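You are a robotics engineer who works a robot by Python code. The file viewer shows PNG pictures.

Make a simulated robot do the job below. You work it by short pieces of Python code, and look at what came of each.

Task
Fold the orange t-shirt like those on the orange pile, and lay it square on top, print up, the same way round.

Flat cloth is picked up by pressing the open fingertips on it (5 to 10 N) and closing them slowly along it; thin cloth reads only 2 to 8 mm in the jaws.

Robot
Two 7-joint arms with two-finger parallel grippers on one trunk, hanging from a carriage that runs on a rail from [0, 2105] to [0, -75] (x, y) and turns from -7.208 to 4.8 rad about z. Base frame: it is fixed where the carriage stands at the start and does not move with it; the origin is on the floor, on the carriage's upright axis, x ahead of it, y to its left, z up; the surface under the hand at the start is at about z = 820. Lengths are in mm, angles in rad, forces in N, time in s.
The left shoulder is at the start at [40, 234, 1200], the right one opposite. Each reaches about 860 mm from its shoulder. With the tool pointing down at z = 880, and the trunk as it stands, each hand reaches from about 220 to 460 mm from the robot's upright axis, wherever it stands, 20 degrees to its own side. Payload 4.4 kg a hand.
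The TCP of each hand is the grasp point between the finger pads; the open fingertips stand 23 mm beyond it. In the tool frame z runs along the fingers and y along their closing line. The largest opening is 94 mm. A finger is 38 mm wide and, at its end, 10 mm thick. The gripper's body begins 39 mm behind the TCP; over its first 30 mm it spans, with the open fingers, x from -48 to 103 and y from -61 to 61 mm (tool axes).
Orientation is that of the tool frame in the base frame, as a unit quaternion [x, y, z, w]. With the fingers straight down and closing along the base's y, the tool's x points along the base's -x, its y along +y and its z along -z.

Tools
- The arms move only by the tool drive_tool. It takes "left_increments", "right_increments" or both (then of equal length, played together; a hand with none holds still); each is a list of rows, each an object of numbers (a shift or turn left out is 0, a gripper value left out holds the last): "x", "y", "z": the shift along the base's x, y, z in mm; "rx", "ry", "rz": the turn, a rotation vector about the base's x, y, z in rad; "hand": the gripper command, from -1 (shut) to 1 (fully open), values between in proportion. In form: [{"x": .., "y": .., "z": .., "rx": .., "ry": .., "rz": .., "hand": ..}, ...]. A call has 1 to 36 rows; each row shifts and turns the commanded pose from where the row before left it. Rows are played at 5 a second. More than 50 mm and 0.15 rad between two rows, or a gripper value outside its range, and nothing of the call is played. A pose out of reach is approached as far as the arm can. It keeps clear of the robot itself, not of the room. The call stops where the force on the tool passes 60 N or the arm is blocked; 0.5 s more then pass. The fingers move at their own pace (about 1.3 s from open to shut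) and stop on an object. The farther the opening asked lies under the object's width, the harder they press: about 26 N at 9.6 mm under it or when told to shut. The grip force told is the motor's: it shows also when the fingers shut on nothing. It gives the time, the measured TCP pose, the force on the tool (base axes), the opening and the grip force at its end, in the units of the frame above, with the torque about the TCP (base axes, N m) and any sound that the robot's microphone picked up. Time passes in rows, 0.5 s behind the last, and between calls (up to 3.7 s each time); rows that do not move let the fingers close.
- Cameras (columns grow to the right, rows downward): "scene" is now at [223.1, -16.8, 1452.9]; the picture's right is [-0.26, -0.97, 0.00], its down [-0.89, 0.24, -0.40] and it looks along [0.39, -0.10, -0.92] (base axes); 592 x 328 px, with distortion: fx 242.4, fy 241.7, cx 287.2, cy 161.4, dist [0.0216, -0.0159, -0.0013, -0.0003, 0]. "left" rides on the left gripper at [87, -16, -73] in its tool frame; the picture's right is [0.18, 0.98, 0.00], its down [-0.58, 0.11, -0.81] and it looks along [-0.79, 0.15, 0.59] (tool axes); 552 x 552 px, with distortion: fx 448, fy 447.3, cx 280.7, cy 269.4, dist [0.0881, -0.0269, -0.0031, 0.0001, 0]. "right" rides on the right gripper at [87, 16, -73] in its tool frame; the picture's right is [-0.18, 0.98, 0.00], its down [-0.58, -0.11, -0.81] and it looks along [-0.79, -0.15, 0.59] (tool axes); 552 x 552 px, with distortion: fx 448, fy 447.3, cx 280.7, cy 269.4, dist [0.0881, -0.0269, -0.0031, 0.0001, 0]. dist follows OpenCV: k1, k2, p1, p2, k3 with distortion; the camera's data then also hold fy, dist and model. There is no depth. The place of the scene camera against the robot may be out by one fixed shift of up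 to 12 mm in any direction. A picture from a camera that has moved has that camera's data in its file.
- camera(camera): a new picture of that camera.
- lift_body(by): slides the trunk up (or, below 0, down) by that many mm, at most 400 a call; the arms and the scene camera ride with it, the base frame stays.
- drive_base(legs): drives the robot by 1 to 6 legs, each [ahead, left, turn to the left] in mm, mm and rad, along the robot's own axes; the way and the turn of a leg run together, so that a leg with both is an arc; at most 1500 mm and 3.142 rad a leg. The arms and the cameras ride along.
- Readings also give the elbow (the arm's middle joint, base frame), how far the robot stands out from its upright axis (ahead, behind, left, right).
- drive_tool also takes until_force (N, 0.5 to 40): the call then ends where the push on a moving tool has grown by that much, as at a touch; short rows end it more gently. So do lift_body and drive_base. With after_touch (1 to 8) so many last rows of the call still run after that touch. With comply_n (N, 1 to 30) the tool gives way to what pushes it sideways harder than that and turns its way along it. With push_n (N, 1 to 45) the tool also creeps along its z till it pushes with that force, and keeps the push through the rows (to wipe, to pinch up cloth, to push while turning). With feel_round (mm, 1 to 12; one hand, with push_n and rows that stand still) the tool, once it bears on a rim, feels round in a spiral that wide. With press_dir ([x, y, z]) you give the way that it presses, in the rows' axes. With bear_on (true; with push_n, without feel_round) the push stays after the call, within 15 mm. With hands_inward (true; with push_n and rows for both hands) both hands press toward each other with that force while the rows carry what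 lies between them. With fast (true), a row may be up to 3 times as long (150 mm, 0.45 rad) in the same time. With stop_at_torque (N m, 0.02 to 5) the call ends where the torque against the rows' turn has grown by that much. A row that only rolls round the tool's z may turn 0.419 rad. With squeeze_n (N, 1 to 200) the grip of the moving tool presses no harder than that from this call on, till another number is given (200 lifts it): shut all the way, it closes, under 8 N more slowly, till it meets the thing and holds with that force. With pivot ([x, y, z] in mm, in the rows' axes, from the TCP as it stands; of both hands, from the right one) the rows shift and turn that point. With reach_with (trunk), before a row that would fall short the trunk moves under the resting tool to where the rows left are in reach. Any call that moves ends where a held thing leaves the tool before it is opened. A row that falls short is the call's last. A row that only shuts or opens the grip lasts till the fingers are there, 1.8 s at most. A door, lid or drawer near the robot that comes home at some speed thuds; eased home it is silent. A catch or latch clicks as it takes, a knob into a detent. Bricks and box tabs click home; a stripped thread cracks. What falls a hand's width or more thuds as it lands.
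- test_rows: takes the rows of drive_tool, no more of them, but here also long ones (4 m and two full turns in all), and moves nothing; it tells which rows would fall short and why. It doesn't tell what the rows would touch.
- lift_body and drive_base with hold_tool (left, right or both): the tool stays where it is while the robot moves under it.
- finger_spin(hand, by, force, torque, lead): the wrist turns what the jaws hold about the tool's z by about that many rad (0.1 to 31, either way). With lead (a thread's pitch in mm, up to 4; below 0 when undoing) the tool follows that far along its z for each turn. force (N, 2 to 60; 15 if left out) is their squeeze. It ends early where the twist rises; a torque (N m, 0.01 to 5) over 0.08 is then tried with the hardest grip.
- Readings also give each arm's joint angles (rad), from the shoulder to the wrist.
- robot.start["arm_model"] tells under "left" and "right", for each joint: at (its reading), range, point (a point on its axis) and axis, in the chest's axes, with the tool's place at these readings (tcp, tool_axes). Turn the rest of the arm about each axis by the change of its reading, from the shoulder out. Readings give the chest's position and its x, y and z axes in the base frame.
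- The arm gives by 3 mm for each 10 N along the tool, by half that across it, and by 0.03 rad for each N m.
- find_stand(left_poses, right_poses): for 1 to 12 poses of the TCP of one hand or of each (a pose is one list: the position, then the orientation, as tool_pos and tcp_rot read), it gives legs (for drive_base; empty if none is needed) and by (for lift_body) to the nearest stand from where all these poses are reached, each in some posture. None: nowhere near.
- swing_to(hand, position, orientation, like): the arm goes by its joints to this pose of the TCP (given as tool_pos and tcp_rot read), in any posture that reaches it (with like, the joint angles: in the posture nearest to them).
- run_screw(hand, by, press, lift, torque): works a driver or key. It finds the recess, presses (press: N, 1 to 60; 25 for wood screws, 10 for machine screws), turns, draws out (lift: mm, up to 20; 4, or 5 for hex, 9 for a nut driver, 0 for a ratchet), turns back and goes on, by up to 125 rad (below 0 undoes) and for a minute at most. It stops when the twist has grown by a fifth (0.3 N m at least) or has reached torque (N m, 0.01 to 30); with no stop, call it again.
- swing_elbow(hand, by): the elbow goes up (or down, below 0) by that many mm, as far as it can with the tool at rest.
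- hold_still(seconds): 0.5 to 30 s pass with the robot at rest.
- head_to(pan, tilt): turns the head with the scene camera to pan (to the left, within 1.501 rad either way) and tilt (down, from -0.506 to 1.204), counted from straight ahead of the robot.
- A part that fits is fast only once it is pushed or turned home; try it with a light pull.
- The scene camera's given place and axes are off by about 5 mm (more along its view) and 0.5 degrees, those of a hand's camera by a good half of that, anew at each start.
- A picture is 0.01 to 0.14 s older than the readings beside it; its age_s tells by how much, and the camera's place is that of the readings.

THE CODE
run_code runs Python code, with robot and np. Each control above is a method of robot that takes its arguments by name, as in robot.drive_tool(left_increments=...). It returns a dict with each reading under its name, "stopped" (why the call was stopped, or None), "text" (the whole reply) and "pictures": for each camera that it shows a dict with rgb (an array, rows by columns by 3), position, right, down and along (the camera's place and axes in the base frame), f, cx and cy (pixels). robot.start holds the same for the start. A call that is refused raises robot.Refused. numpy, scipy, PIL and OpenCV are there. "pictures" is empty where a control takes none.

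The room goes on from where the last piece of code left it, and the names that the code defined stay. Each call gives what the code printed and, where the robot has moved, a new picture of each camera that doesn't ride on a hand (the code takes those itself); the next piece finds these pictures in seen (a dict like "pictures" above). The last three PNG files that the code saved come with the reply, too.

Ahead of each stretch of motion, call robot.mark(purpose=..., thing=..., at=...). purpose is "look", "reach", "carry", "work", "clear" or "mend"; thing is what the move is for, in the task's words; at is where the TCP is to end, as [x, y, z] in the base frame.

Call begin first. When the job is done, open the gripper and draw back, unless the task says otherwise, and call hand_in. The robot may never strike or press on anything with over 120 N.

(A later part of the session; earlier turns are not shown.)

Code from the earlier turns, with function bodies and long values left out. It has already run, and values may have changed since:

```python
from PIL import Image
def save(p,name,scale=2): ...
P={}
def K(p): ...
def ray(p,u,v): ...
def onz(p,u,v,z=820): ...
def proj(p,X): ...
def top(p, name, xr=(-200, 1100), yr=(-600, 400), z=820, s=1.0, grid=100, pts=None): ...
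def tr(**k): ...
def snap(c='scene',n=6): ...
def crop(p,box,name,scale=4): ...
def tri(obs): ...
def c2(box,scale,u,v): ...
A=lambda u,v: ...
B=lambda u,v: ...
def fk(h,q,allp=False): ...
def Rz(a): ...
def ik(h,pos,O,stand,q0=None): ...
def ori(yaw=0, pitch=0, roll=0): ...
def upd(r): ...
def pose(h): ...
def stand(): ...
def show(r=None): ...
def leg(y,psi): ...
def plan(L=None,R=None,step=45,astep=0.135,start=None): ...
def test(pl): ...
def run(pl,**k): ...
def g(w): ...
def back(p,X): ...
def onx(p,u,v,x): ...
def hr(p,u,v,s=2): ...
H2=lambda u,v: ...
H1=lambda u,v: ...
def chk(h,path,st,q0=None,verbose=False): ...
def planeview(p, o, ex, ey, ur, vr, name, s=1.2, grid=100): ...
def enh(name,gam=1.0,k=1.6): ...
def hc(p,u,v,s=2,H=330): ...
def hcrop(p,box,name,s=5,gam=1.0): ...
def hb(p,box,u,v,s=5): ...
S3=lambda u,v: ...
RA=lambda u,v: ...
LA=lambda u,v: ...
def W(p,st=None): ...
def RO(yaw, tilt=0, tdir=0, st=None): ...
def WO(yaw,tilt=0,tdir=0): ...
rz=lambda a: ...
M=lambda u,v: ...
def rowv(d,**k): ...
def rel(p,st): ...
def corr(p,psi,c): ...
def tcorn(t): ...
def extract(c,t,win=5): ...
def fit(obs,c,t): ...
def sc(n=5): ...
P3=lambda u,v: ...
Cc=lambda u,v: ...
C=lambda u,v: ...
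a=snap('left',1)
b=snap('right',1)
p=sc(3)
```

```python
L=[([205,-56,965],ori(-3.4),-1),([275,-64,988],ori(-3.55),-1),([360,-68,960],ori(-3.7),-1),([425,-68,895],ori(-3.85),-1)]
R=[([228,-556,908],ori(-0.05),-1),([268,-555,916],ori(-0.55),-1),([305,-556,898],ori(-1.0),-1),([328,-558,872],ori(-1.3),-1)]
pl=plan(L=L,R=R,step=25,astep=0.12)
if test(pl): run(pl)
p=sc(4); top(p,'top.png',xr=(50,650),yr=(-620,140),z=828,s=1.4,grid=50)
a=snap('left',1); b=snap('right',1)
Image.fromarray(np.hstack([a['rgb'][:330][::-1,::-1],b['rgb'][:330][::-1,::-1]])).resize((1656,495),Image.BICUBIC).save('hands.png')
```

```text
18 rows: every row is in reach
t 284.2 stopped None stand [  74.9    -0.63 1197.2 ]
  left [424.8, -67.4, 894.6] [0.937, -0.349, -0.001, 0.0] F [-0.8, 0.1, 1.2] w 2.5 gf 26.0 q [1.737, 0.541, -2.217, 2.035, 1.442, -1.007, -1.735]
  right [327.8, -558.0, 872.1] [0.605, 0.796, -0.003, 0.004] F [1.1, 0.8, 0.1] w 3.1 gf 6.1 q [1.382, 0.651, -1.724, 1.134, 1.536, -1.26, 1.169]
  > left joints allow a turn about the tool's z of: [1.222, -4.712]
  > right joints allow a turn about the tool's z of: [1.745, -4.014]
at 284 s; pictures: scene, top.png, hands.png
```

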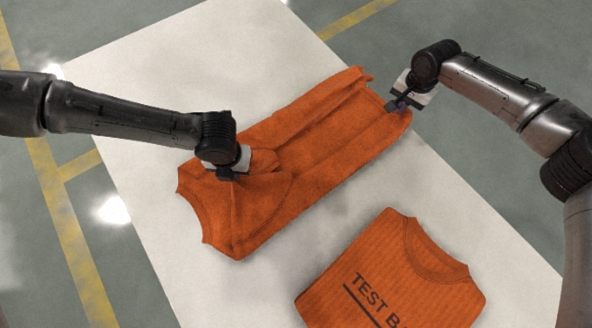

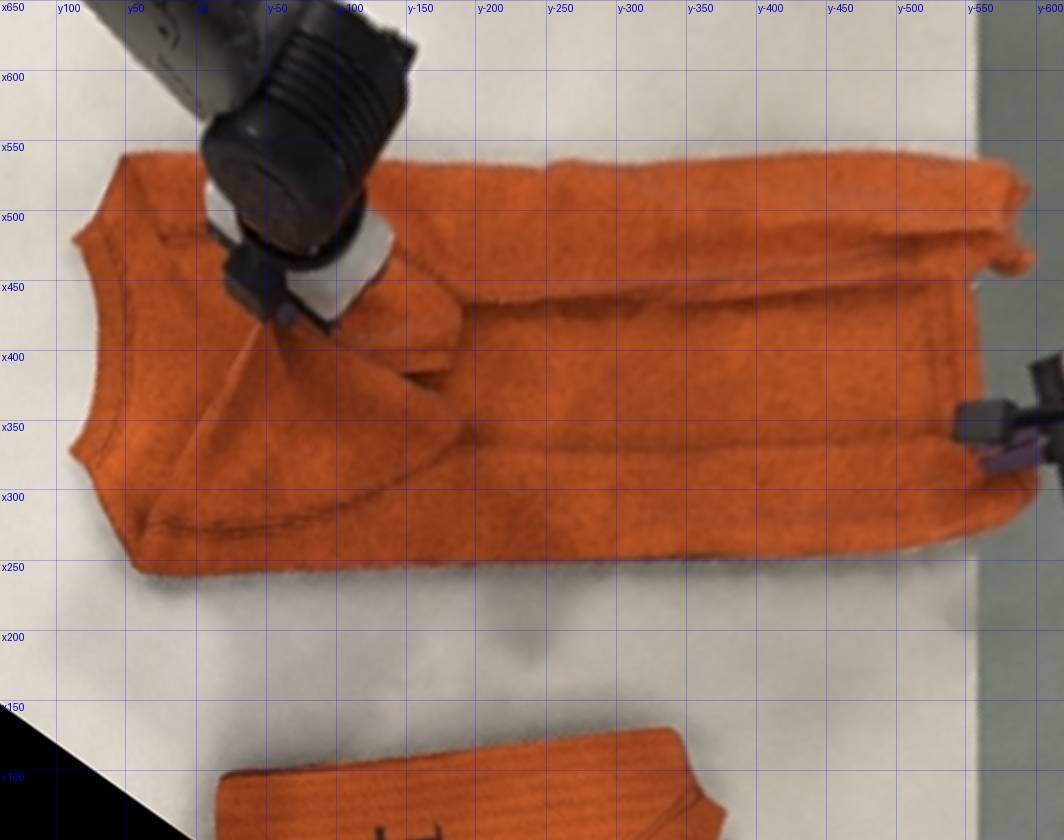

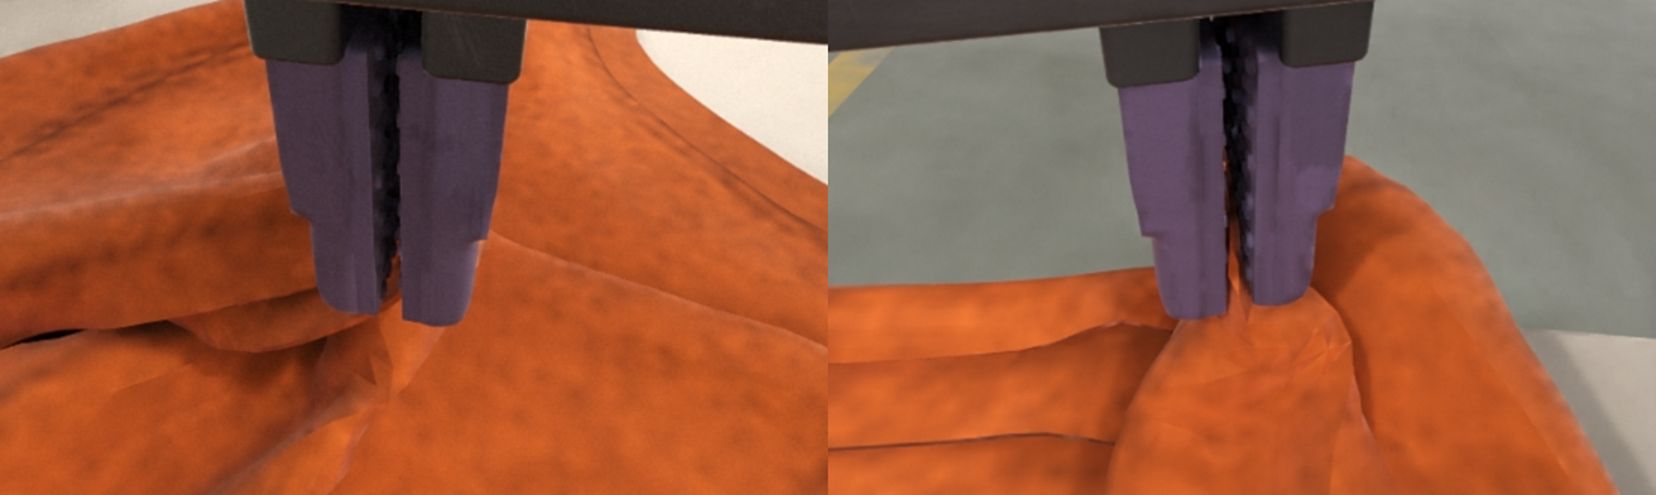

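```python
run(plan(L=[([452,-65,895],ori(-3.85),-1),([472,-63,880],ori(-3.85),-1)],R=[([342,-558,874],ori(-1.35),-1),([353,-558,866],ori(-1.4),-1)],step=10))
p=sc(4); top(p,'top.png',xr=(150,650),yr=(-620,140),z=828,s=1.5,grid=50)
```

```text
t 286.0 stopped None stand [  75.     -0.63 1196.7 ]
  left [472.2, -63.8, 880.6] [0.938, -0.347, -0.001, 0.0] F [-1.1, 0.5, 0.1] w 2.5 gf 26.1 q [1.676, 0.611, -2.173, 1.918, 1.463, -1.033, -1.908]
  right [353.4, -558.0, 865.6] [0.641, 0.767, 0.002, -0.003] F [1.0, 1.5, -0.2] w 3.1 gf 5.4 q [1.363, 0.56, -1.703, 0.99, 1.56, -1.274, 1.203]
  > left joints allow a turn about the tool's z of: [1.047, -4.887]
  > right joints allow a turn about the tool's z of: [1.745, -4.189]
at 286 s; pictures: scene, top.png
```

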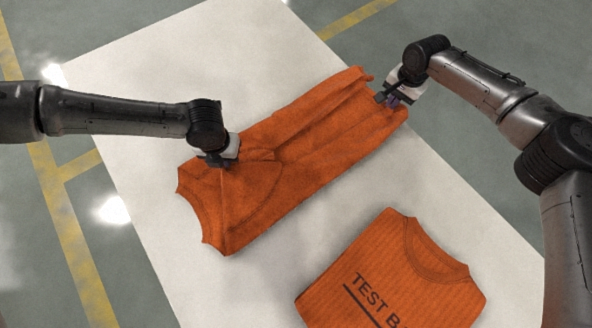

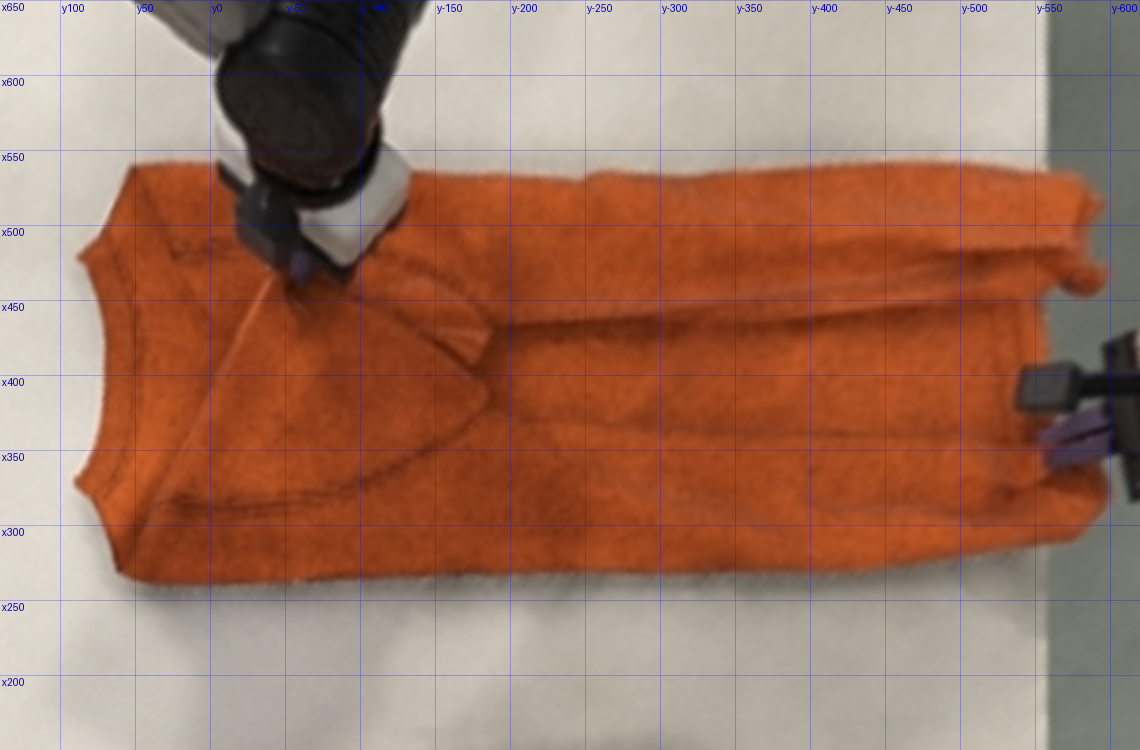

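```python
run(plan(L=[([474,-64,866],None,-1)],R=[([343,-558,857],None,-1)],step=8))
robot.mark(purpose="clear",thing="near side of the orange t-shirt",at=[520,-120,1000])
run(plan(L=[(None,None,g(28),2),([480,-68,905],None,g(40)),([600,-200,1000],ori(-3.2),g(60))],R=[(None,None,g(28),2),([344,-564,895],None,g(40)),([250,-590,980],ori(-0.6),g(60))],step=35))
p=sc(6); P['k4']=p; top(p,'top.png',xr=(150,650),yr=(-620,140),z=830,s=1.5,grid=50); enh('top.png',k=0.8)
```

```text
t 286.8 stopped None stand [  74.9    -0.63 1196.7 ]
  left [473.9, -63.5, 865.5] [0.938, -0.347, -0.001, 0.0] F [0.0, 0.3, 0.9] w 2.5 gf 26.2 q [1.644, 0.604, -2.18, 1.895, 1.438, -1.016, -1.908]
  right [343.2, -558.4, 858.0] [0.641, 0.767, 0.002, -0.002] F [0.7, 0.1, 1.0] w 3.1 gf 5.9 q [1.353, 0.588, -1.707, 1.026, 1.552, -1.26, 1.211]
  > left joints allow a turn about the tool's z of: [1.047, -4.887]
  > right joints allow a turn about the tool's z of: [1.745, -4.189]
t 290.4 stopped None stand [  74.9    -0.63 1197.2 ]
  left [600.0, -200.7, 1000.2] [1.0, -0.029, -0.001, -0.002] F [-0.5, 0.5, -0.9] w 59.6 gf 0.0 q [1.731, 0.337, -1.993, 1.183, 1.862, -1.297, -1.794]
  right [248.6, -589.7, 979.6] [0.295, 0.956, 0.0, 0.004] F [0.9, 0.1, 0.7] w 60.3 gf 0.1 q [1.534, 0.916, -1.674, 1.401, 1.569, -1.429, 0.452]
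  > left joints allow a turn about the tool's z of: [1.222, -4.887]
  > right joints allow a turn about the tool's z of: [2.443, -3.316]
at 290 s; pictures: scene, top.png
```

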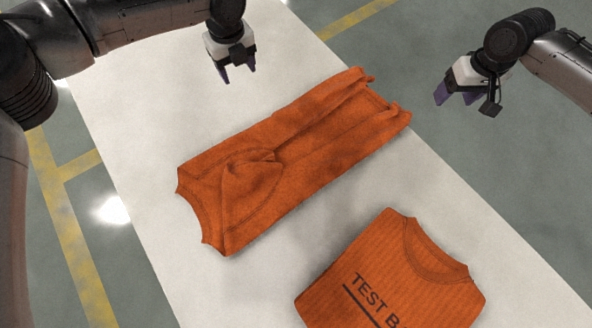

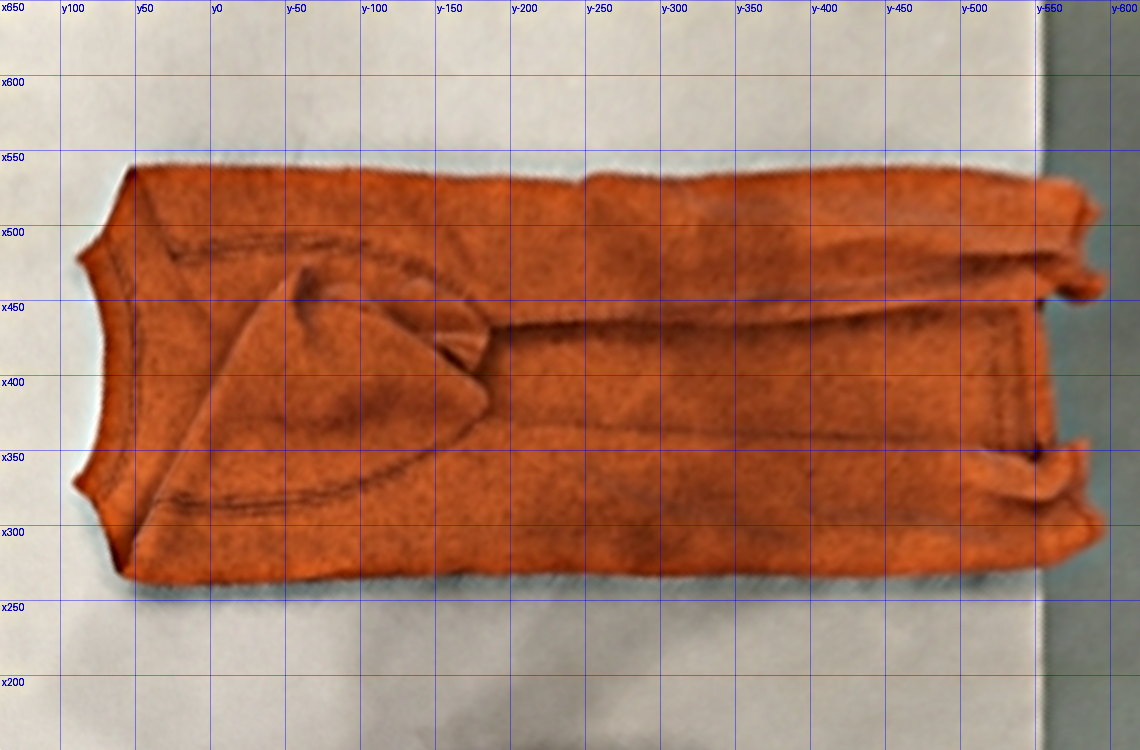

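```python
robot.mark(purpose="reach",thing="hem of the orange t-shirt",at=[515,-565,846])
upd(robot.drive_base(legs=[leg(-58,-1.13)])); show()
for yl_,yr_ in [(-1.57,-1.57),(-3.14,0)]:
    print(chk('left',[([520,-560,850],ori(yl_))],stand(),verbose=True),chk('right',[([285,-560,850],ori(yr_))],stand(),verbose=True))
p=sc(5); P['k5']=p; top(p,'top.png',xr=(200,600),yr=(-640,-340),z=828,s=3,grid=50); enh('top.png',k=0.8)
```

```text
t 292.6 stopped None stand [ -55.9    -1.11 1197.2 ]
  left [404.0, -577.8, 1000.3] [0.964, -0.267, 0.0, -0.001] F [-0.8, 0.1, 1.3] w 59.6 gf 0.1 q [1.731, 0.339, -1.995, 1.187, 1.859, -1.295, -1.792]
  right [-87.5, -760.0, 979.3] [0.516, 0.857, -0.001, 0.002] F [1.2, -0.4, 1.0] w 60.3 gf 0.1 q [1.534, 0.915, -1.674, 1.4, 1.569, -1.431, 0.456]
    left [ 520 -560  850] [ 1.5   0.33 -2.18  0.81  1.99 -1.08 -0.06] 0 0.0
    right [ 285 -560  850] [ 1.31  0.07 -1.7   1.1   1.4  -1.32  1.53] 0 0.0
0.011605334954993416 0.006523015140288977
    left [ 520 -560  850] [ 1.46  0.36 -2.05  0.81  1.86 -1.13 -1.61] 0 0.0
    right [ 285 -560  850] [ 1.34  0.06 -1.76  1.1   1.45 -1.29 -0.03] 0 0.0
0.0026829389249430156 0.007038556267461349
at 293 s; pictures: scene, top.png
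```

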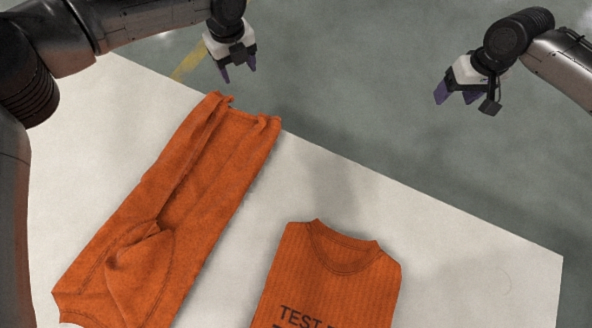

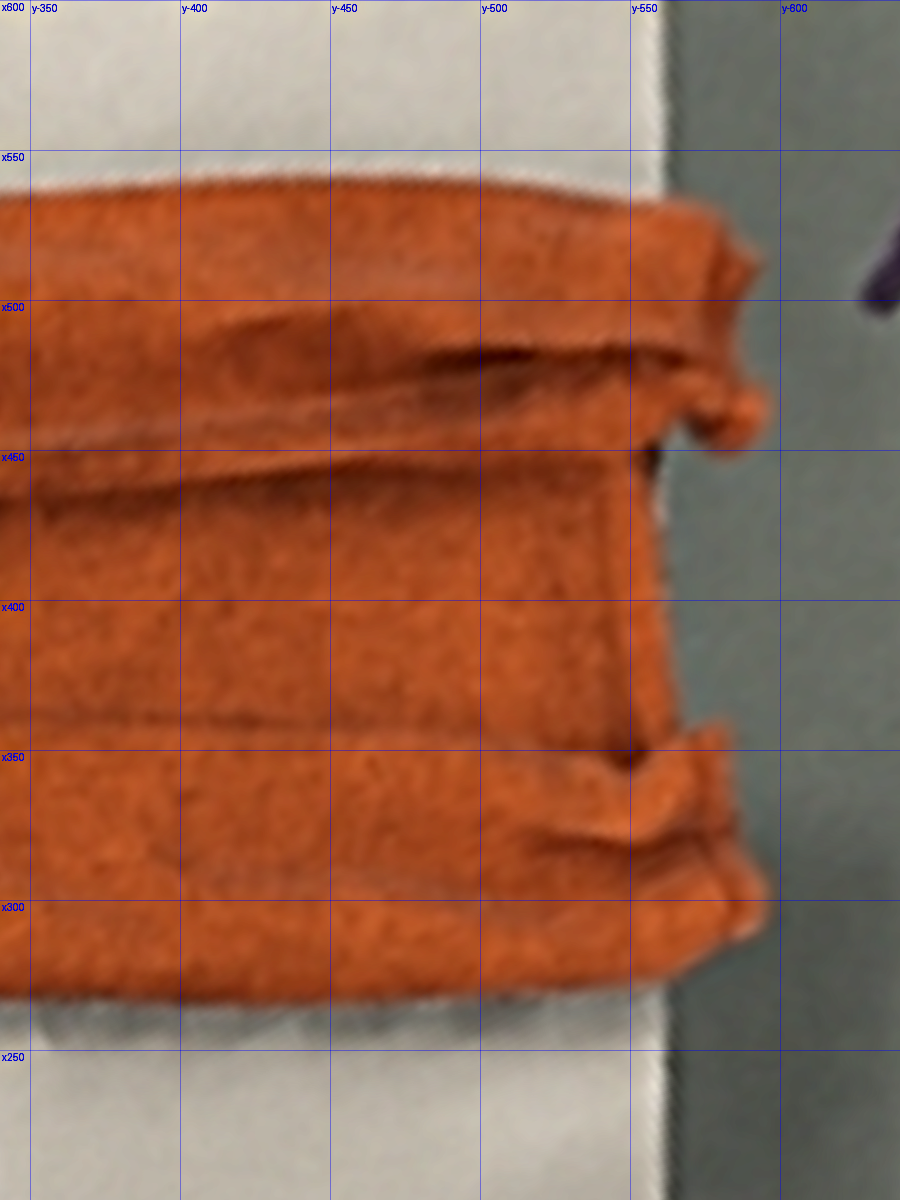

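```python
upd(robot.drive_base(legs=[leg(-62,-1.36)])); show()
pl=plan(L=[([450,-600,960],WO(-3.3,0.15,1.57),g(54)),([530,-578,905],WO(-3.14,0.25,1.57),g(54))],R=[([150,-620,960],WO(-0.4,0.15,1.57),g(54)),([268,-578,905],WO(0,0.25,1.57),g(54))])
if test(pl):
    run(pl)
    a=snap('left',3); b=snap('right',3); P['li']=a;P['ri']=b
    Image.fromarray(a['rgb'][:330][::-1,::-1]).resize((1104,660),Image.BICUBIC).save('left.png')
    Image.fromarray(b['rgb'][:330][::-1,::-1]).resize((1104,660),Image.BICUBIC).save('right.png')
```

```text
t 294.0 stopped None stand [ -61.3    -1.35 1197.2 ]
  left [269.2, -664.1, 1000.1] [0.925, -0.38, 0.001, -0.002] F [-1.3, 0.1, -0.2] w 59.6 gf 0.1 q [1.731, 0.339, -1.995, 1.187, 1.859, -1.295, -1.792]
  right [-251.6, -724.2, 978.6] [0.614, 0.789, -0.001, 0.003] F [0.3, -0.4, 0.0] w 60.3 gf 0.0 q [1.534, 0.915, -1.674, 1.4, 1.569, -1.431, 0.456]
14 rows: every row is in reach
t 297.2 stopped None stand [ -61.2    -1.36 1197.8 ]
  left [529.7, -577.8, 905.2] [0.992, -0.001, -0.001, -0.123] F [-0.1, 0.9, -0.2] w 53.8 gf 0.1 q [1.585, 0.641, -2.121, 0.944, 1.923, -1.395, -1.566]
  right [267.8, -577.8, 904.9] [-0.002, 0.992, 0.125, 0.001] F [1.3, -0.5, 2.2] w 54.4 gf 0.0 q [1.346, -0.314, -1.609, 0.569, 1.653, -1.522, -0.483]
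  > left joints allow a turn about the tool's z of: [1.396, -4.538]
  > right joints allow a turn about the tool's z of: [3.491, -2.443]
at 297 s; pictures: scene, left.png, right.png
```

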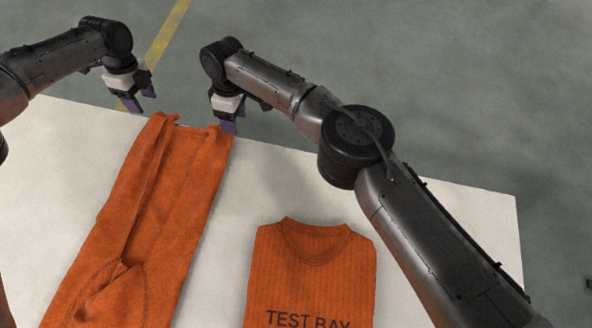

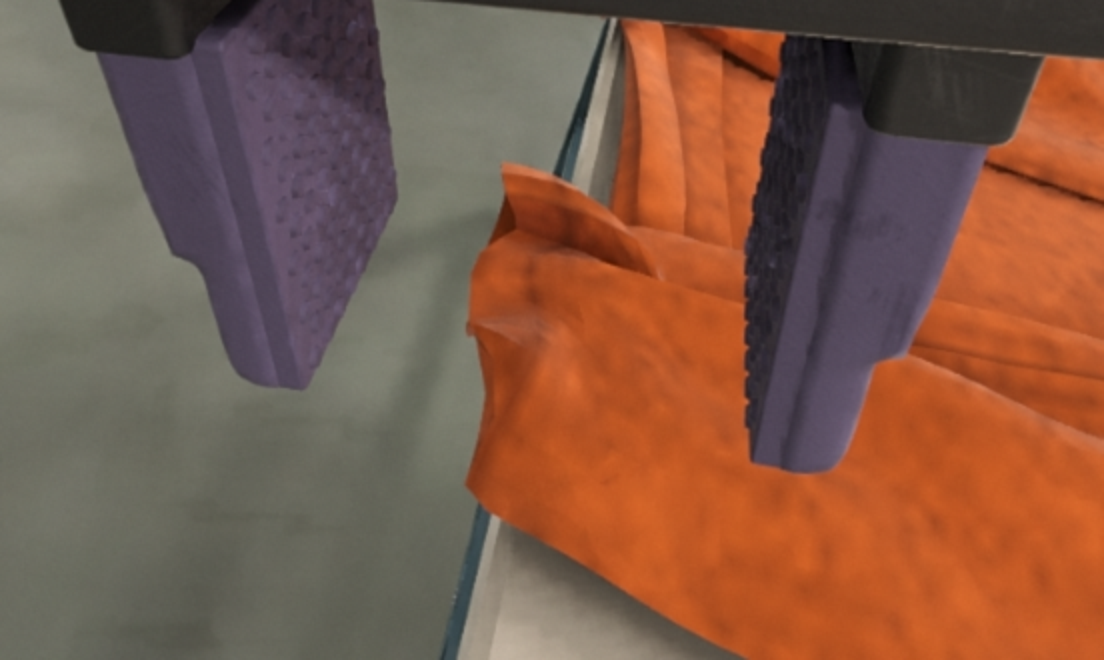

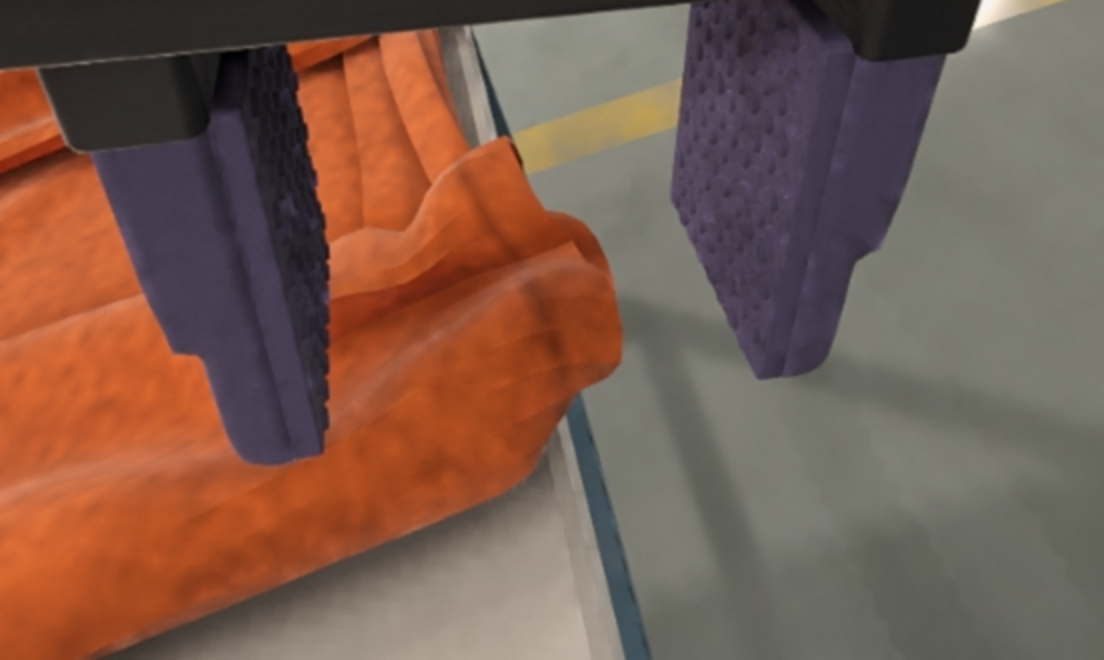

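```python
k5=P['k5']
print('L end',tri([hc(P['li'],468,485),back(k5,[530,-580,828])]))
print('L peak',tri([hc(P['li'],468,330),back(k5,[512,-593,828])]))
print('L edge',[onz(*hc(P['li'],*uv),820).round(1) for uv in [(497,530),(470,650),(618,100)]])
print('L mid hem',[onz(*hc(P['li'],*uv),826).round(1) for uv in [(615,205),(625,60)]])
print('R peak',tri([hc(P['ri'],620,362),back(k5,[290,-590,828])]))
print('R low',[onz(*hc(P['ri'],535,470),z).round(1) for z in(824,830)])
print('R edge',[onz(*hc(P['ri'],*uv),820).round(1) for uv in [(565,530),(598,650),(458,100)]])
```

```text
L end (array([ 528.46, -575.58,  831.26]), [array([5.6, 5.8]), array([-0.7,  0.6])])
L peak (array([ 504.07, -583.69,  840.46]), [array([4.7, 4.4]), array([-0.6,  0.6])])
L edge [array([ 529.7, -565.3,  820. ]), array([ 549.9, -565.1,  820. ]), array([ 386.4, -559. ,  820. ])]
L mid hem [array([ 441.2, -555.1,  826. ]), array([ 372.3, -560.2,  826. ])]
R peak (array([ 283.58, -580.1 ,  843.74]), [array([-1.3,  5.1]), array([0.3, 0.6])])
R low [array([ 279. , -557.3,  824. ]), array([ 275.2, -558.2,  830. ])]
R edge [array([ 268.4, -560.1,  820. ]), array([ 247.8, -561.4,  820. ]), array([ 410.7, -555.1,  820. ])]
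at 297 s; pictures: none, as the robot has not moved
```

```python
def tcp_from_tip(tip,t,w,sgn=1):
    # sgn=+1: fingers lean toward +y, the pressing finger is the +y one
    zt=np.array([0,sgn*np.sin(t),-np.cos(t)]); e=np.array([0,sgn*np.cos(t),np.sin(t)])
    return np.array(tip,float)-23*zt-w/2*e
tipL=np.array([509,-537,827.]); tipR=np.array([294,-537,827.])
OLf=lambda t:WO(-3.14,t,1.57); ORf=lambda t:WO(0,t,1.57)
up=np.array([0,0,1.])
pl=plan(L=[(tcp_from_tip(tipL+22*up,0.25,56),OLf(0.25),g(56)),(tcp_from_tip(tipL,0.25,56),None,None,4)],R=[(tcp_from_tip(tipR+22*up,0.25,56),ORf(0.25),g(56)),(tcp_from_tip(tipR,0.25,56),None,None,4)],step=20)
if test(pl):
    run(pl)
    a=snap('left',1); b=snap('right',1)
    Image.fromarray(np.hstack([a['rgb'][:330][::-1,::-1],b['rgb'][:330][::-1,::-1]])).resize((1656,495),Image.BICUBIC).save('hands.png')
```

```text
7 rows: right hand would fall short: row 2, 3, 6 (row 2: joint 2 at its end (1 is at the shoulder); short by 8.0 mm and 0.0 rad; the last pose is in reach with the trunk moved by -100.0 mm; with reach_with the robot looks for a place from which the rows are in reach)
at 297 s; pictures: scene
```

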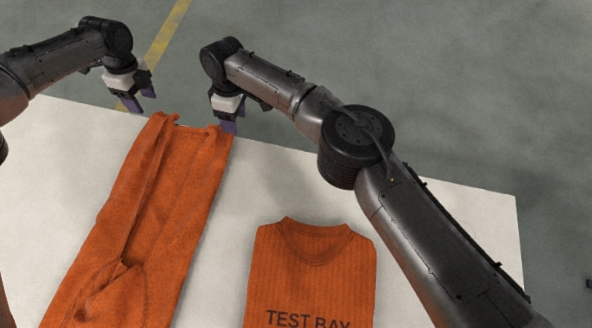

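```python
upd(robot.drive_base(legs=[leg(stand()[0],-1.26)],hold_tool='both')); show()
pl=plan(L=[(tcp_from_tip(tipL+22*up,0.25,56),OLf(0.25),g(56)),(tcp_from_tip(tipL,0.25,56),None,None,4)],R=[(tcp_from_tip(tipR+22*up,0.25,56),ORf(0.25),g(56)),(tcp_from_tip(tipR,0.25,56),None,None,4)],step=20)
if test(pl):
    run(pl)
    a=snap('left',1); b=snap('right',1)
    Image.fromarray(np.hstack([a['rgb'][:330][::-1,::-1],b['rgb'][:330][::-1,::-1]])).resize((1656,495),Image.BICUBIC).save('hands.png')
```

```text
t 298.7 stopped None stand [ -61.6    -1.26 1197.2 ]
  left [527.8, -580.4, 905.3] [0.992, 0.0, 0.0, -0.124] F [-0.4, 0.3, 0.4] w 53.8 gf 0.1 q [1.545, 0.456, -2.103, 0.757, 1.95, -1.438, -1.646]
  right [266.4, -579.3, 904.8] [-0.001, 0.992, 0.123, 0.0] F [1.8, -1.1, 0.3] w 54.4 gf 0.0 q [1.363, -0.122, -1.63, 0.808, 1.677, -1.485, -0.346]
7 rows: every row is in reach
t 300.6 stopped None stand [ -61.7    -1.26 1197.3 ]
  left [509.2, -569.8, 842.9] [0.992, -0.001, -0.001, -0.124] F [-1.3, 0.9, 0.5] w 56.7 gf 0.0 q [1.443, 0.443, -2.08, 0.771, 1.908, -1.351, -1.602]
  right [294.8, -569.6, 843.1] [-0.002, 0.992, 0.124, 0.001] F [0.7, -0.6, 3.5] w 54.4 gf 0.1 q [1.253, -0.326, -1.635, 0.424, 1.628, -1.433, -0.527]
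  > left joints allow a turn about the tool's z of: [1.396, -4.712]
  > right joints allow a turn about the tool's z of: [3.491, -2.443]
at 301 s; pictures: scene, hands.png
```

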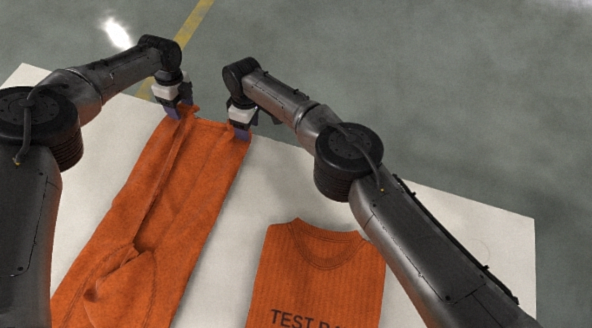

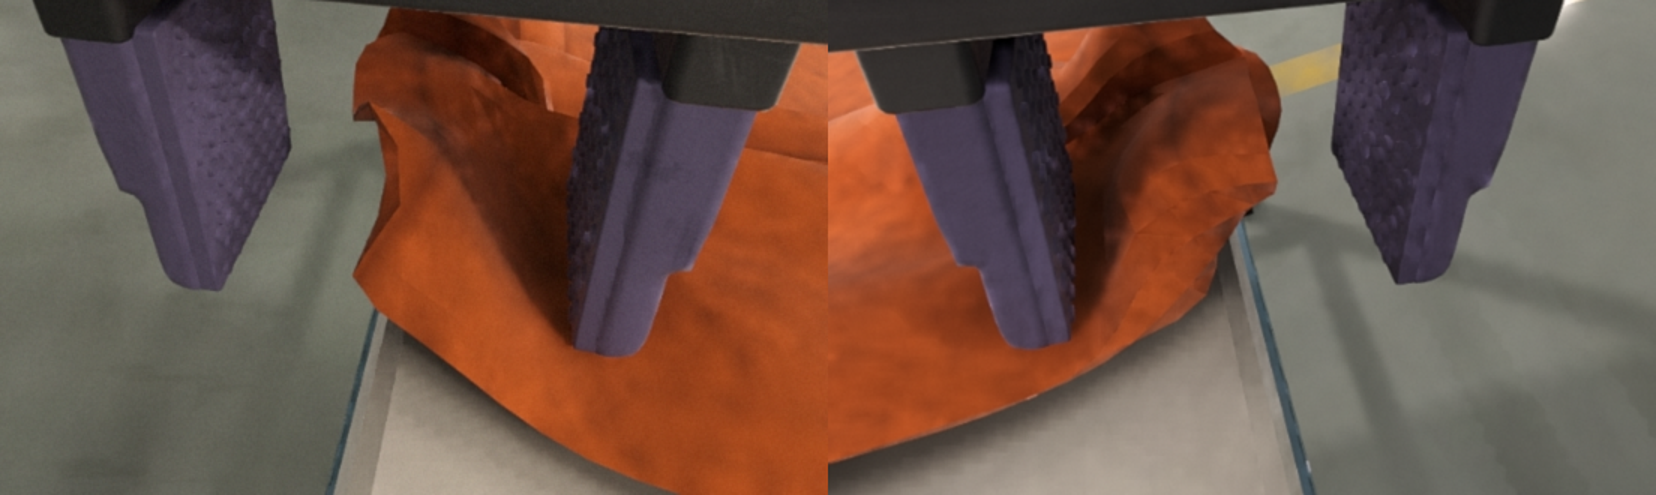

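```python
tipL=np.array([509,-537,826.]); tipR=np.array([294,-537,826.7])
seq=[(0.2,44),(0.15,32),(0.15,22),(0.18,13),(0.18,7)]
L=[(tcp_from_tip(tipL,t,w),OLf(t),g(w) if w>8 else -1) for t,w in seq]+[(None,None,-1)]
R=[(tcp_from_tip(tipR,t,w),ORf(t),g(w) if w>8 else -1) for t,w in seq]+[(None,None,-1)]
run(plan(L=L,R=R))
a=snap('left',1); b=snap('right',1)
Image.fromarray(np.hstack([a['rgb'][:330][::-1,::-1],b['rgb'][:330][::-1,::-1]])).resize((1656,495),Image.BICUBIC).save('hands.png')
```

```text
t 302.9 stopped None stand [ -62.     -1.26 1197.3 ]
  left [509.9, -544.9, 849.7] [0.996, 0.004, 0.001, -0.089] F [-0.4, 0.1, 4.3] w 7.1 gf 11.1 q [1.524, 0.571, -2.14, 1.045, 1.878, -1.222, -1.475]
  right [294.0, -544.9, 850.2] [0.002, 0.996, 0.092, 0.002] F [0.5, 0.3, 4.9] w 7.6 gf 17.0 q [1.274, -0.202, -1.667, 0.773, 1.571, -1.386, -0.283]
  > left joints allow a turn about the tool's z of: [1.396, -4.538]
  > right joints allow a turn about the tool's z of: [3.316, -2.618]
at 303 s; pictures: scene, hands.png
```

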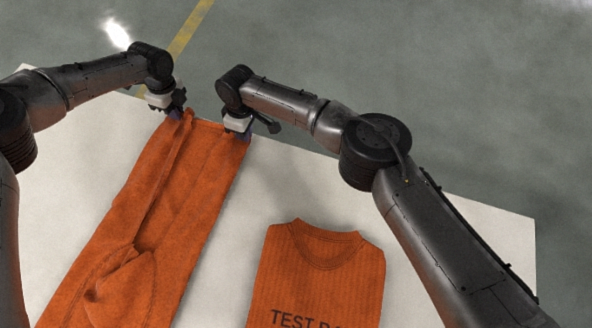

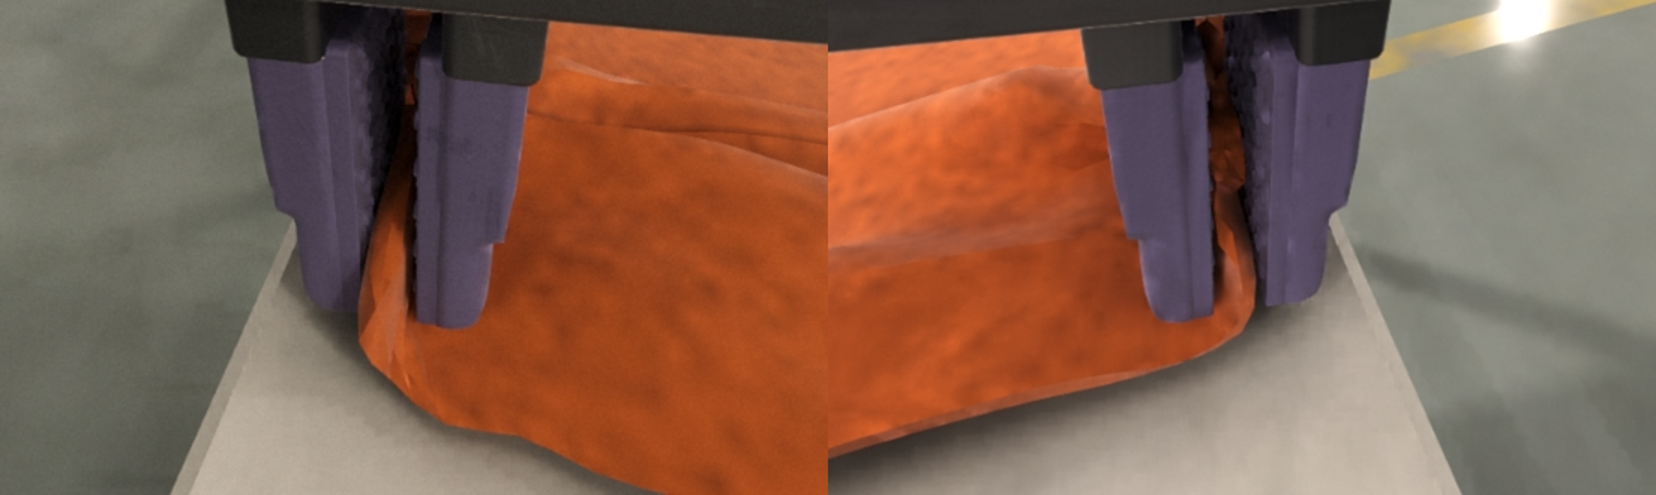

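```python
def tipT(x,y,z,t):  # t>0: fingers lean toward -y
    return np.array([x,y+23*np.sin(t),z+23*np.cos(t)])
OLb=lambda t:WO(-3.14,t,-1.57); ORb=lambda t:WO(0,t,-1.57)
st=(345,stand()[1],1197)
print(chk('left',[(tipT(510,-70,960,0.45),OLb(0.45)),(tipT(510,2,845,0.6),OLb(0.6))],st,verbose=True),chk('right',[(tipT(294,-70,960,0.45),ORb(0.45)),(tipT(294,2,845,0.6),ORb(0.6))],st,verbose=True))
robot.mark(purpose="work",thing="orange t-shirt",at=[510,15,865])
L=[(tipT(510,-528,880,0.05),OLb(0.05),-1),(tipT(510,-475,960,0.4),OLb(0.4),-1)]
R=[(tipT(294,-528,880,0.05),ORb(0.05),-1),(tipT(294,-475,960,0.4),ORb(0.4),-1)]
pl=plan(L=L,R=R,step=25,astep=0.1)
if test(pl):
    r=run(pl)
    p=sc(2); save(p,'scene.png',2)
```

```text
left [510. -60. 981.] [ 1.73  1.16 -1.98  1.88  1.33 -0.9  -1.06] 0 0.0
    left [510.  15. 864.] [ 1.41  1.31 -2.    1.99  0.77 -0.57 -0.75] 0 0.0
    right [294. -60. 981.] [ 1.54 -0.16 -1.74  1.49  1.14 -1.58  0.43] 0 0.0
    right [294.  15. 864.] [ 1.36 -0.31 -1.97  1.49  0.91 -1.6   0.69] 0 0.0
0.010722486137997048 0.007965278439292116
7 rows: every row is in reach
t 304.8 stopped None stand [ -61.4    -1.26 1197.9 ]
  left [508.7, -465.3, 979.6] [0.98, 0.0, -0.001, 0.197] F [-0.5, -0.6, -0.2] w 4.6 gf 26.5 q [1.817, 1.122, -2.087, 1.864, 1.396, -0.901, -1.073]
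  right [293.6, -465.5, 979.2] [0.001, 0.98, -0.199, -0.003] F [0.9, -0.1, -0.4] w 5.0 gf 26.1 q [1.627, -0.175, -1.829, 1.478, 1.283, -1.475, 0.443]
  > left joints allow a turn about the tool's z of: [1.92, -4.014]
  > right joints allow a turn about the tool's z of: [2.967, -3.491]
at 305 s; pictures: scene, scene.png
```

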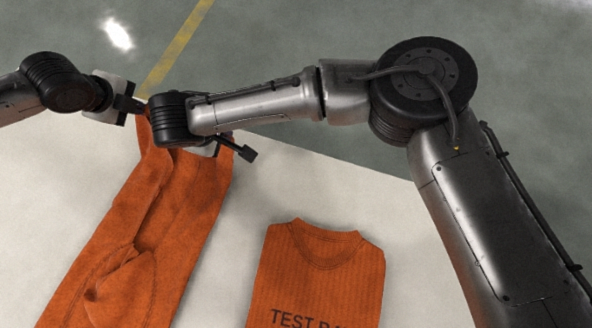

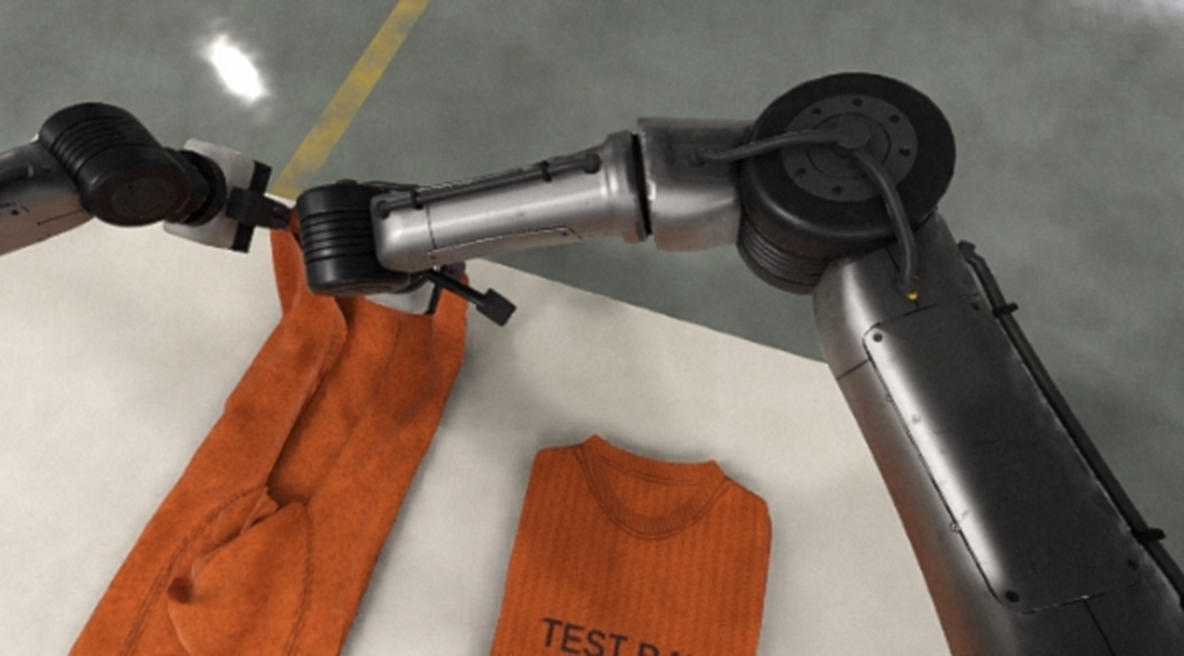

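```python
upd(robot.drive_base(legs=[leg(70,stand()[1])])); show()
y0=pose('left')[0][1]-23*np.sin(0.4)
run(plan(L=[(tipT(510,y0+10,1025,0.5),OLb(0.5),-1)],R=[(tipT(294,y0+10,1025,0.5),ORb(0.5),-1)],step=30))
upd(robot.drive_base(legs=[leg(240,stand()[1])])); show()
p=sc(2); save(p,'scene.png',2)
a=snap('left',1); b=snap('right',1)
Image.fromarray(np.hstack([a['rgb'][:330][::-1,::-1],b['rgb'][:330][::-1,::-1]])).resize((1656,495),Image.BICUBIC).save('hands.png')
```

```text
t 306.7 stopped None stand [  68.     -1.26 1197.8 ]
  left [508.7, -335.1, 979.1] [0.98, 0.001, 0.001, 0.199] F [-2.1, -0.4, 0.9] w 4.6 gf 25.8 q [1.817, 1.124, -2.087, 1.869, 1.388, -0.899, -1.068]
  right [293.7, -336.0, 978.2] [0.001, 0.98, -0.2, -0.002] F [0.2, -0.3, -0.4] w 5.0 gf 26.0 q [1.625, -0.175, -1.831, 1.478, 1.278, -1.475, 0.445]
t 308.0 stopped None stand [  67.9    -1.26 1197.8 ]
  left [510.0, -323.2, 1045.7] [0.97, 0.001, 0.001, 0.244] F [-1.6, -0.7, 1.8] w 4.4 gf 26.0 q [1.909, 1.222, -2.011, 1.963, 1.4, -0.97, -1.079]
  right [293.7, -322.9, 1045.6] [0.001, 0.969, -0.249, 0.001] F [0.2, -0.3, -0.8] w 5.0 gf 25.3 q [1.738, -0.183, -1.763, 1.555, 1.292, -1.581, 0.492]
  > left joints allow a turn about the tool's z of: [1.92, -4.014]
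  > right joints allow a turn about the tool's z of: [2.793, -3.491]
t 310.1 stopped None stand [ 238.2    -1.26 1197.8 ]
  left [510.2, -152.8, 1045.3] [0.969, 0.0, 0.002, 0.248] F [-0.8, -0.1, 0.0] w 4.4 gf 26.2 q [1.908, 1.223, -2.011, 1.967, 1.391, -0.963, -1.073]
  right [294.3, -152.4, 1044.9] [0.001, 0.969, -0.249, 0.001] F [0.3, 0.0, 0.1] w 5.0 gf 26.7 q [1.738, -0.183, -1.765, 1.553, 1.292, -1.581, 0.492]
at 311 s; pictures: scene, scene.png, hands.png
```

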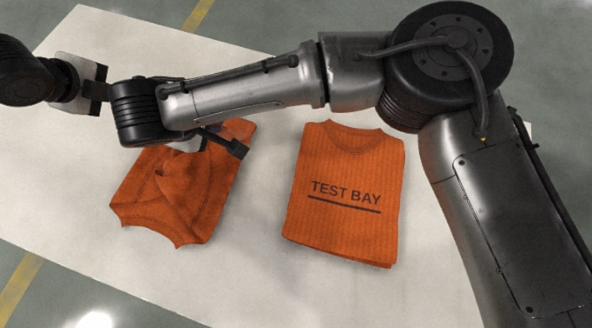

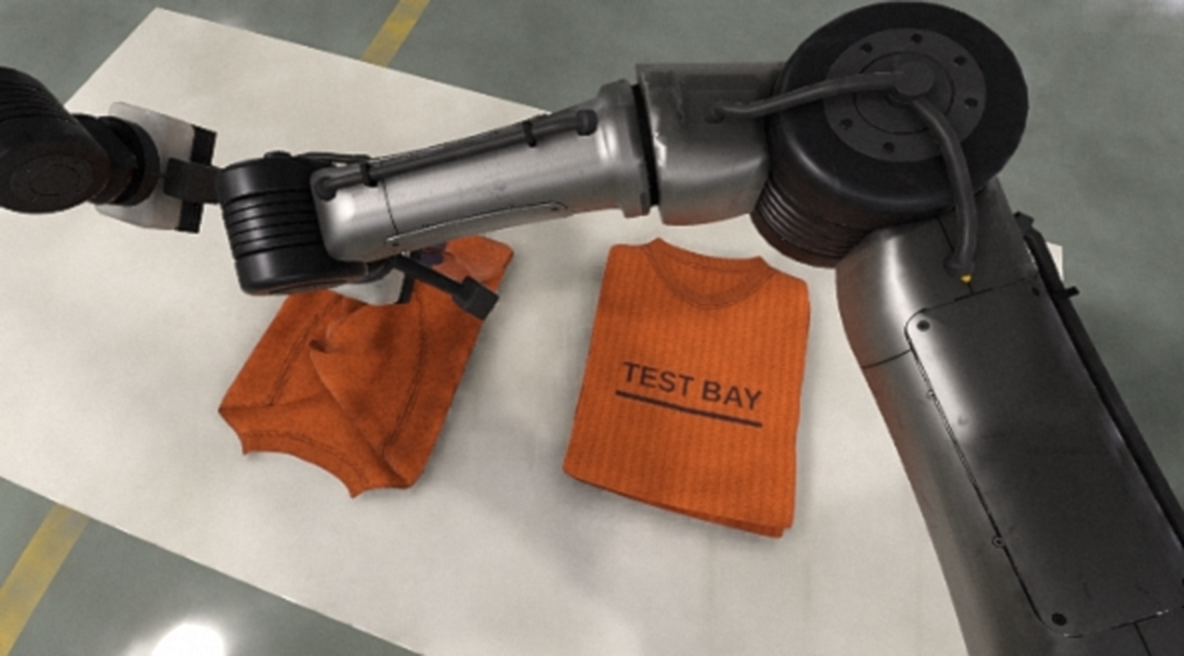

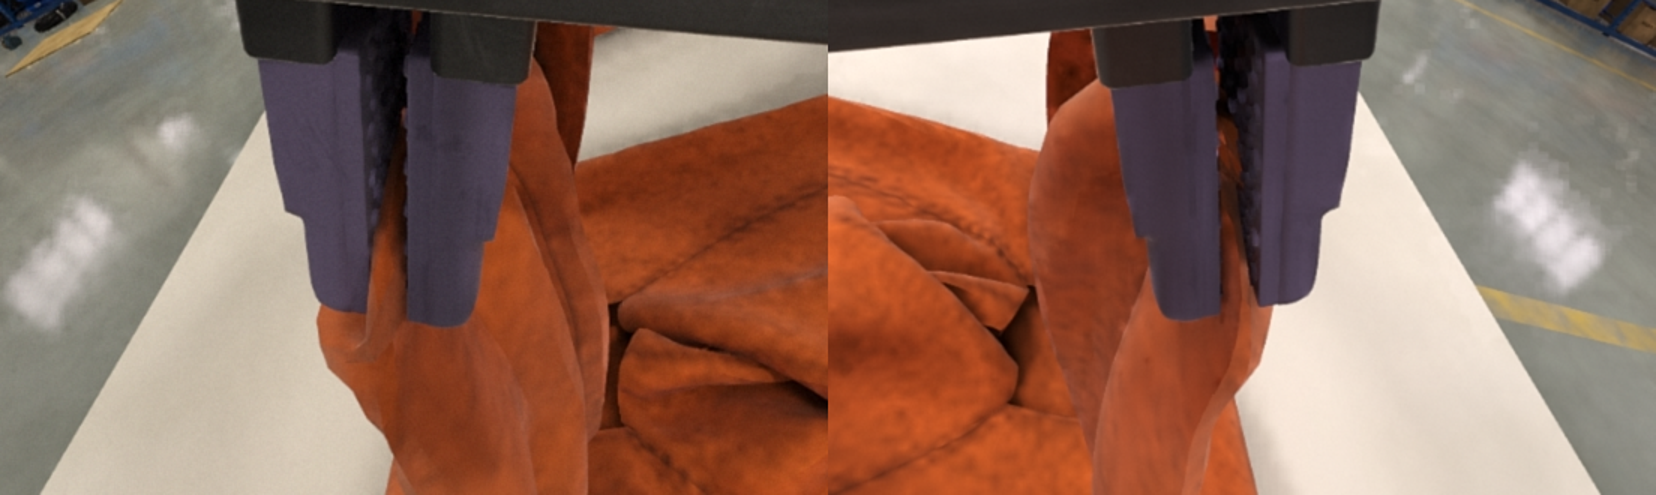

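```python
top(p,'a.png',xr=(150,650),yr=(-400,140),z=828,s=1.2,grid=50)
run(plan(L=[(tipT(510,-170,965,0.55),OLb(0.55),-1)],R=[(tipT(294,-170,965,0.55),ORb(0.55),-1)],step=30))
upd(robot.drive_base(legs=[leg(345,stand()[1])])); show()
pl=plan(L=[(tipT(510,-30,915,0.6),OLb(0.6),-1),(tipT(510,-8,862,0.6),OLb(0.6),-1)],R=[(tipT(294,-30,915,0.6),ORb(0.6),-1),(tipT(294,-8,862,0.6),ORb(0.6),-1)],step=20)
if test(pl): run(pl)
p=sc(4); top(p,'top.png',xr=(150,650),yr=(-400,140),z=832,s=1.6,grid=50)
a=snap('left',2); b=snap('right',2); P['lj']=a;P['rj']=b
Image.fromarray(np.hstack([a['rgb'][:330][::-1,::-1],b['rgb'][:330][::-1,::-1]])).resize((1656,495),Image.BICUBIC).save('hands.png')
```

```text
t 311.9 stopped None stand [ 238.2    -1.26 1197.9 ]
  left [509.5, -158.1, 984.4] [0.962, 0.0, 0.001, 0.271] F [-1.1, -0.6, 1.0] w 4.4 gf 26.0 q [1.766, 1.208, -2.033, 1.95, 1.229, -0.799, -0.991]
  right [294.4, -158.1, 984.5] [0.002, 0.963, -0.269, 0.002] F [-0.5, 0.0, 0.6] w 5.0 gf 25.8 q [1.649, -0.206, -1.861, 1.531, 1.176, -1.531, 0.541]
  > left joints allow a turn about the tool's z of: [2.094, -4.014]
  > right joints allow a turn about the tool's z of: [2.793, -3.491]
t 313.9 stopped None stand [ 347.2    -1.26 1197.9 ]
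  left [510.1, -47.8, 984.6] [0.962, 0.002, 0.0, 0.271] F [-0.9, -1.6, 0.6] w 4.4 gf 26.5 q [1.766, 1.21, -2.033, 1.95, 1.229, -0.801, -0.993]
  right [294.8, -48.8, 984.8] [0.001, 0.963, -0.27, 0.001] F [0.6, 0.6, -0.1] w 5.0 gf 26.0 q [1.649, -0.206, -1.861, 1.532, 1.176, -1.531, 0.541]
6 rows: every row is in reach
t 315.7 stopped None stand [ 347.5    -1.26 1198.  ]
  left [509.6, 5.5, 880.9] [0.955, 0.001, 0.001, 0.297] F [-1.1, -0.6, 2.3] w 4.4 gf 26.2 q [1.511, 1.281, -2.065, 1.991, 0.822, -0.586, -0.761]
  right [294.0, 5.2, 880.7] [0.001, 0.955, -0.296, 0.001] F [-1.0, 1.8, -0.4] w 5.0 gf 26.4 q [1.436, -0.305, -1.988, 1.504, 0.972, -1.557, 0.7]
  > left joints allow a turn about the tool's z of: [2.443, -4.014]
  > right joints allow a turn about the tool's z of: [2.967, -3.665]
at 316 s; pictures: scene, a.png, top.png, hands.png
```

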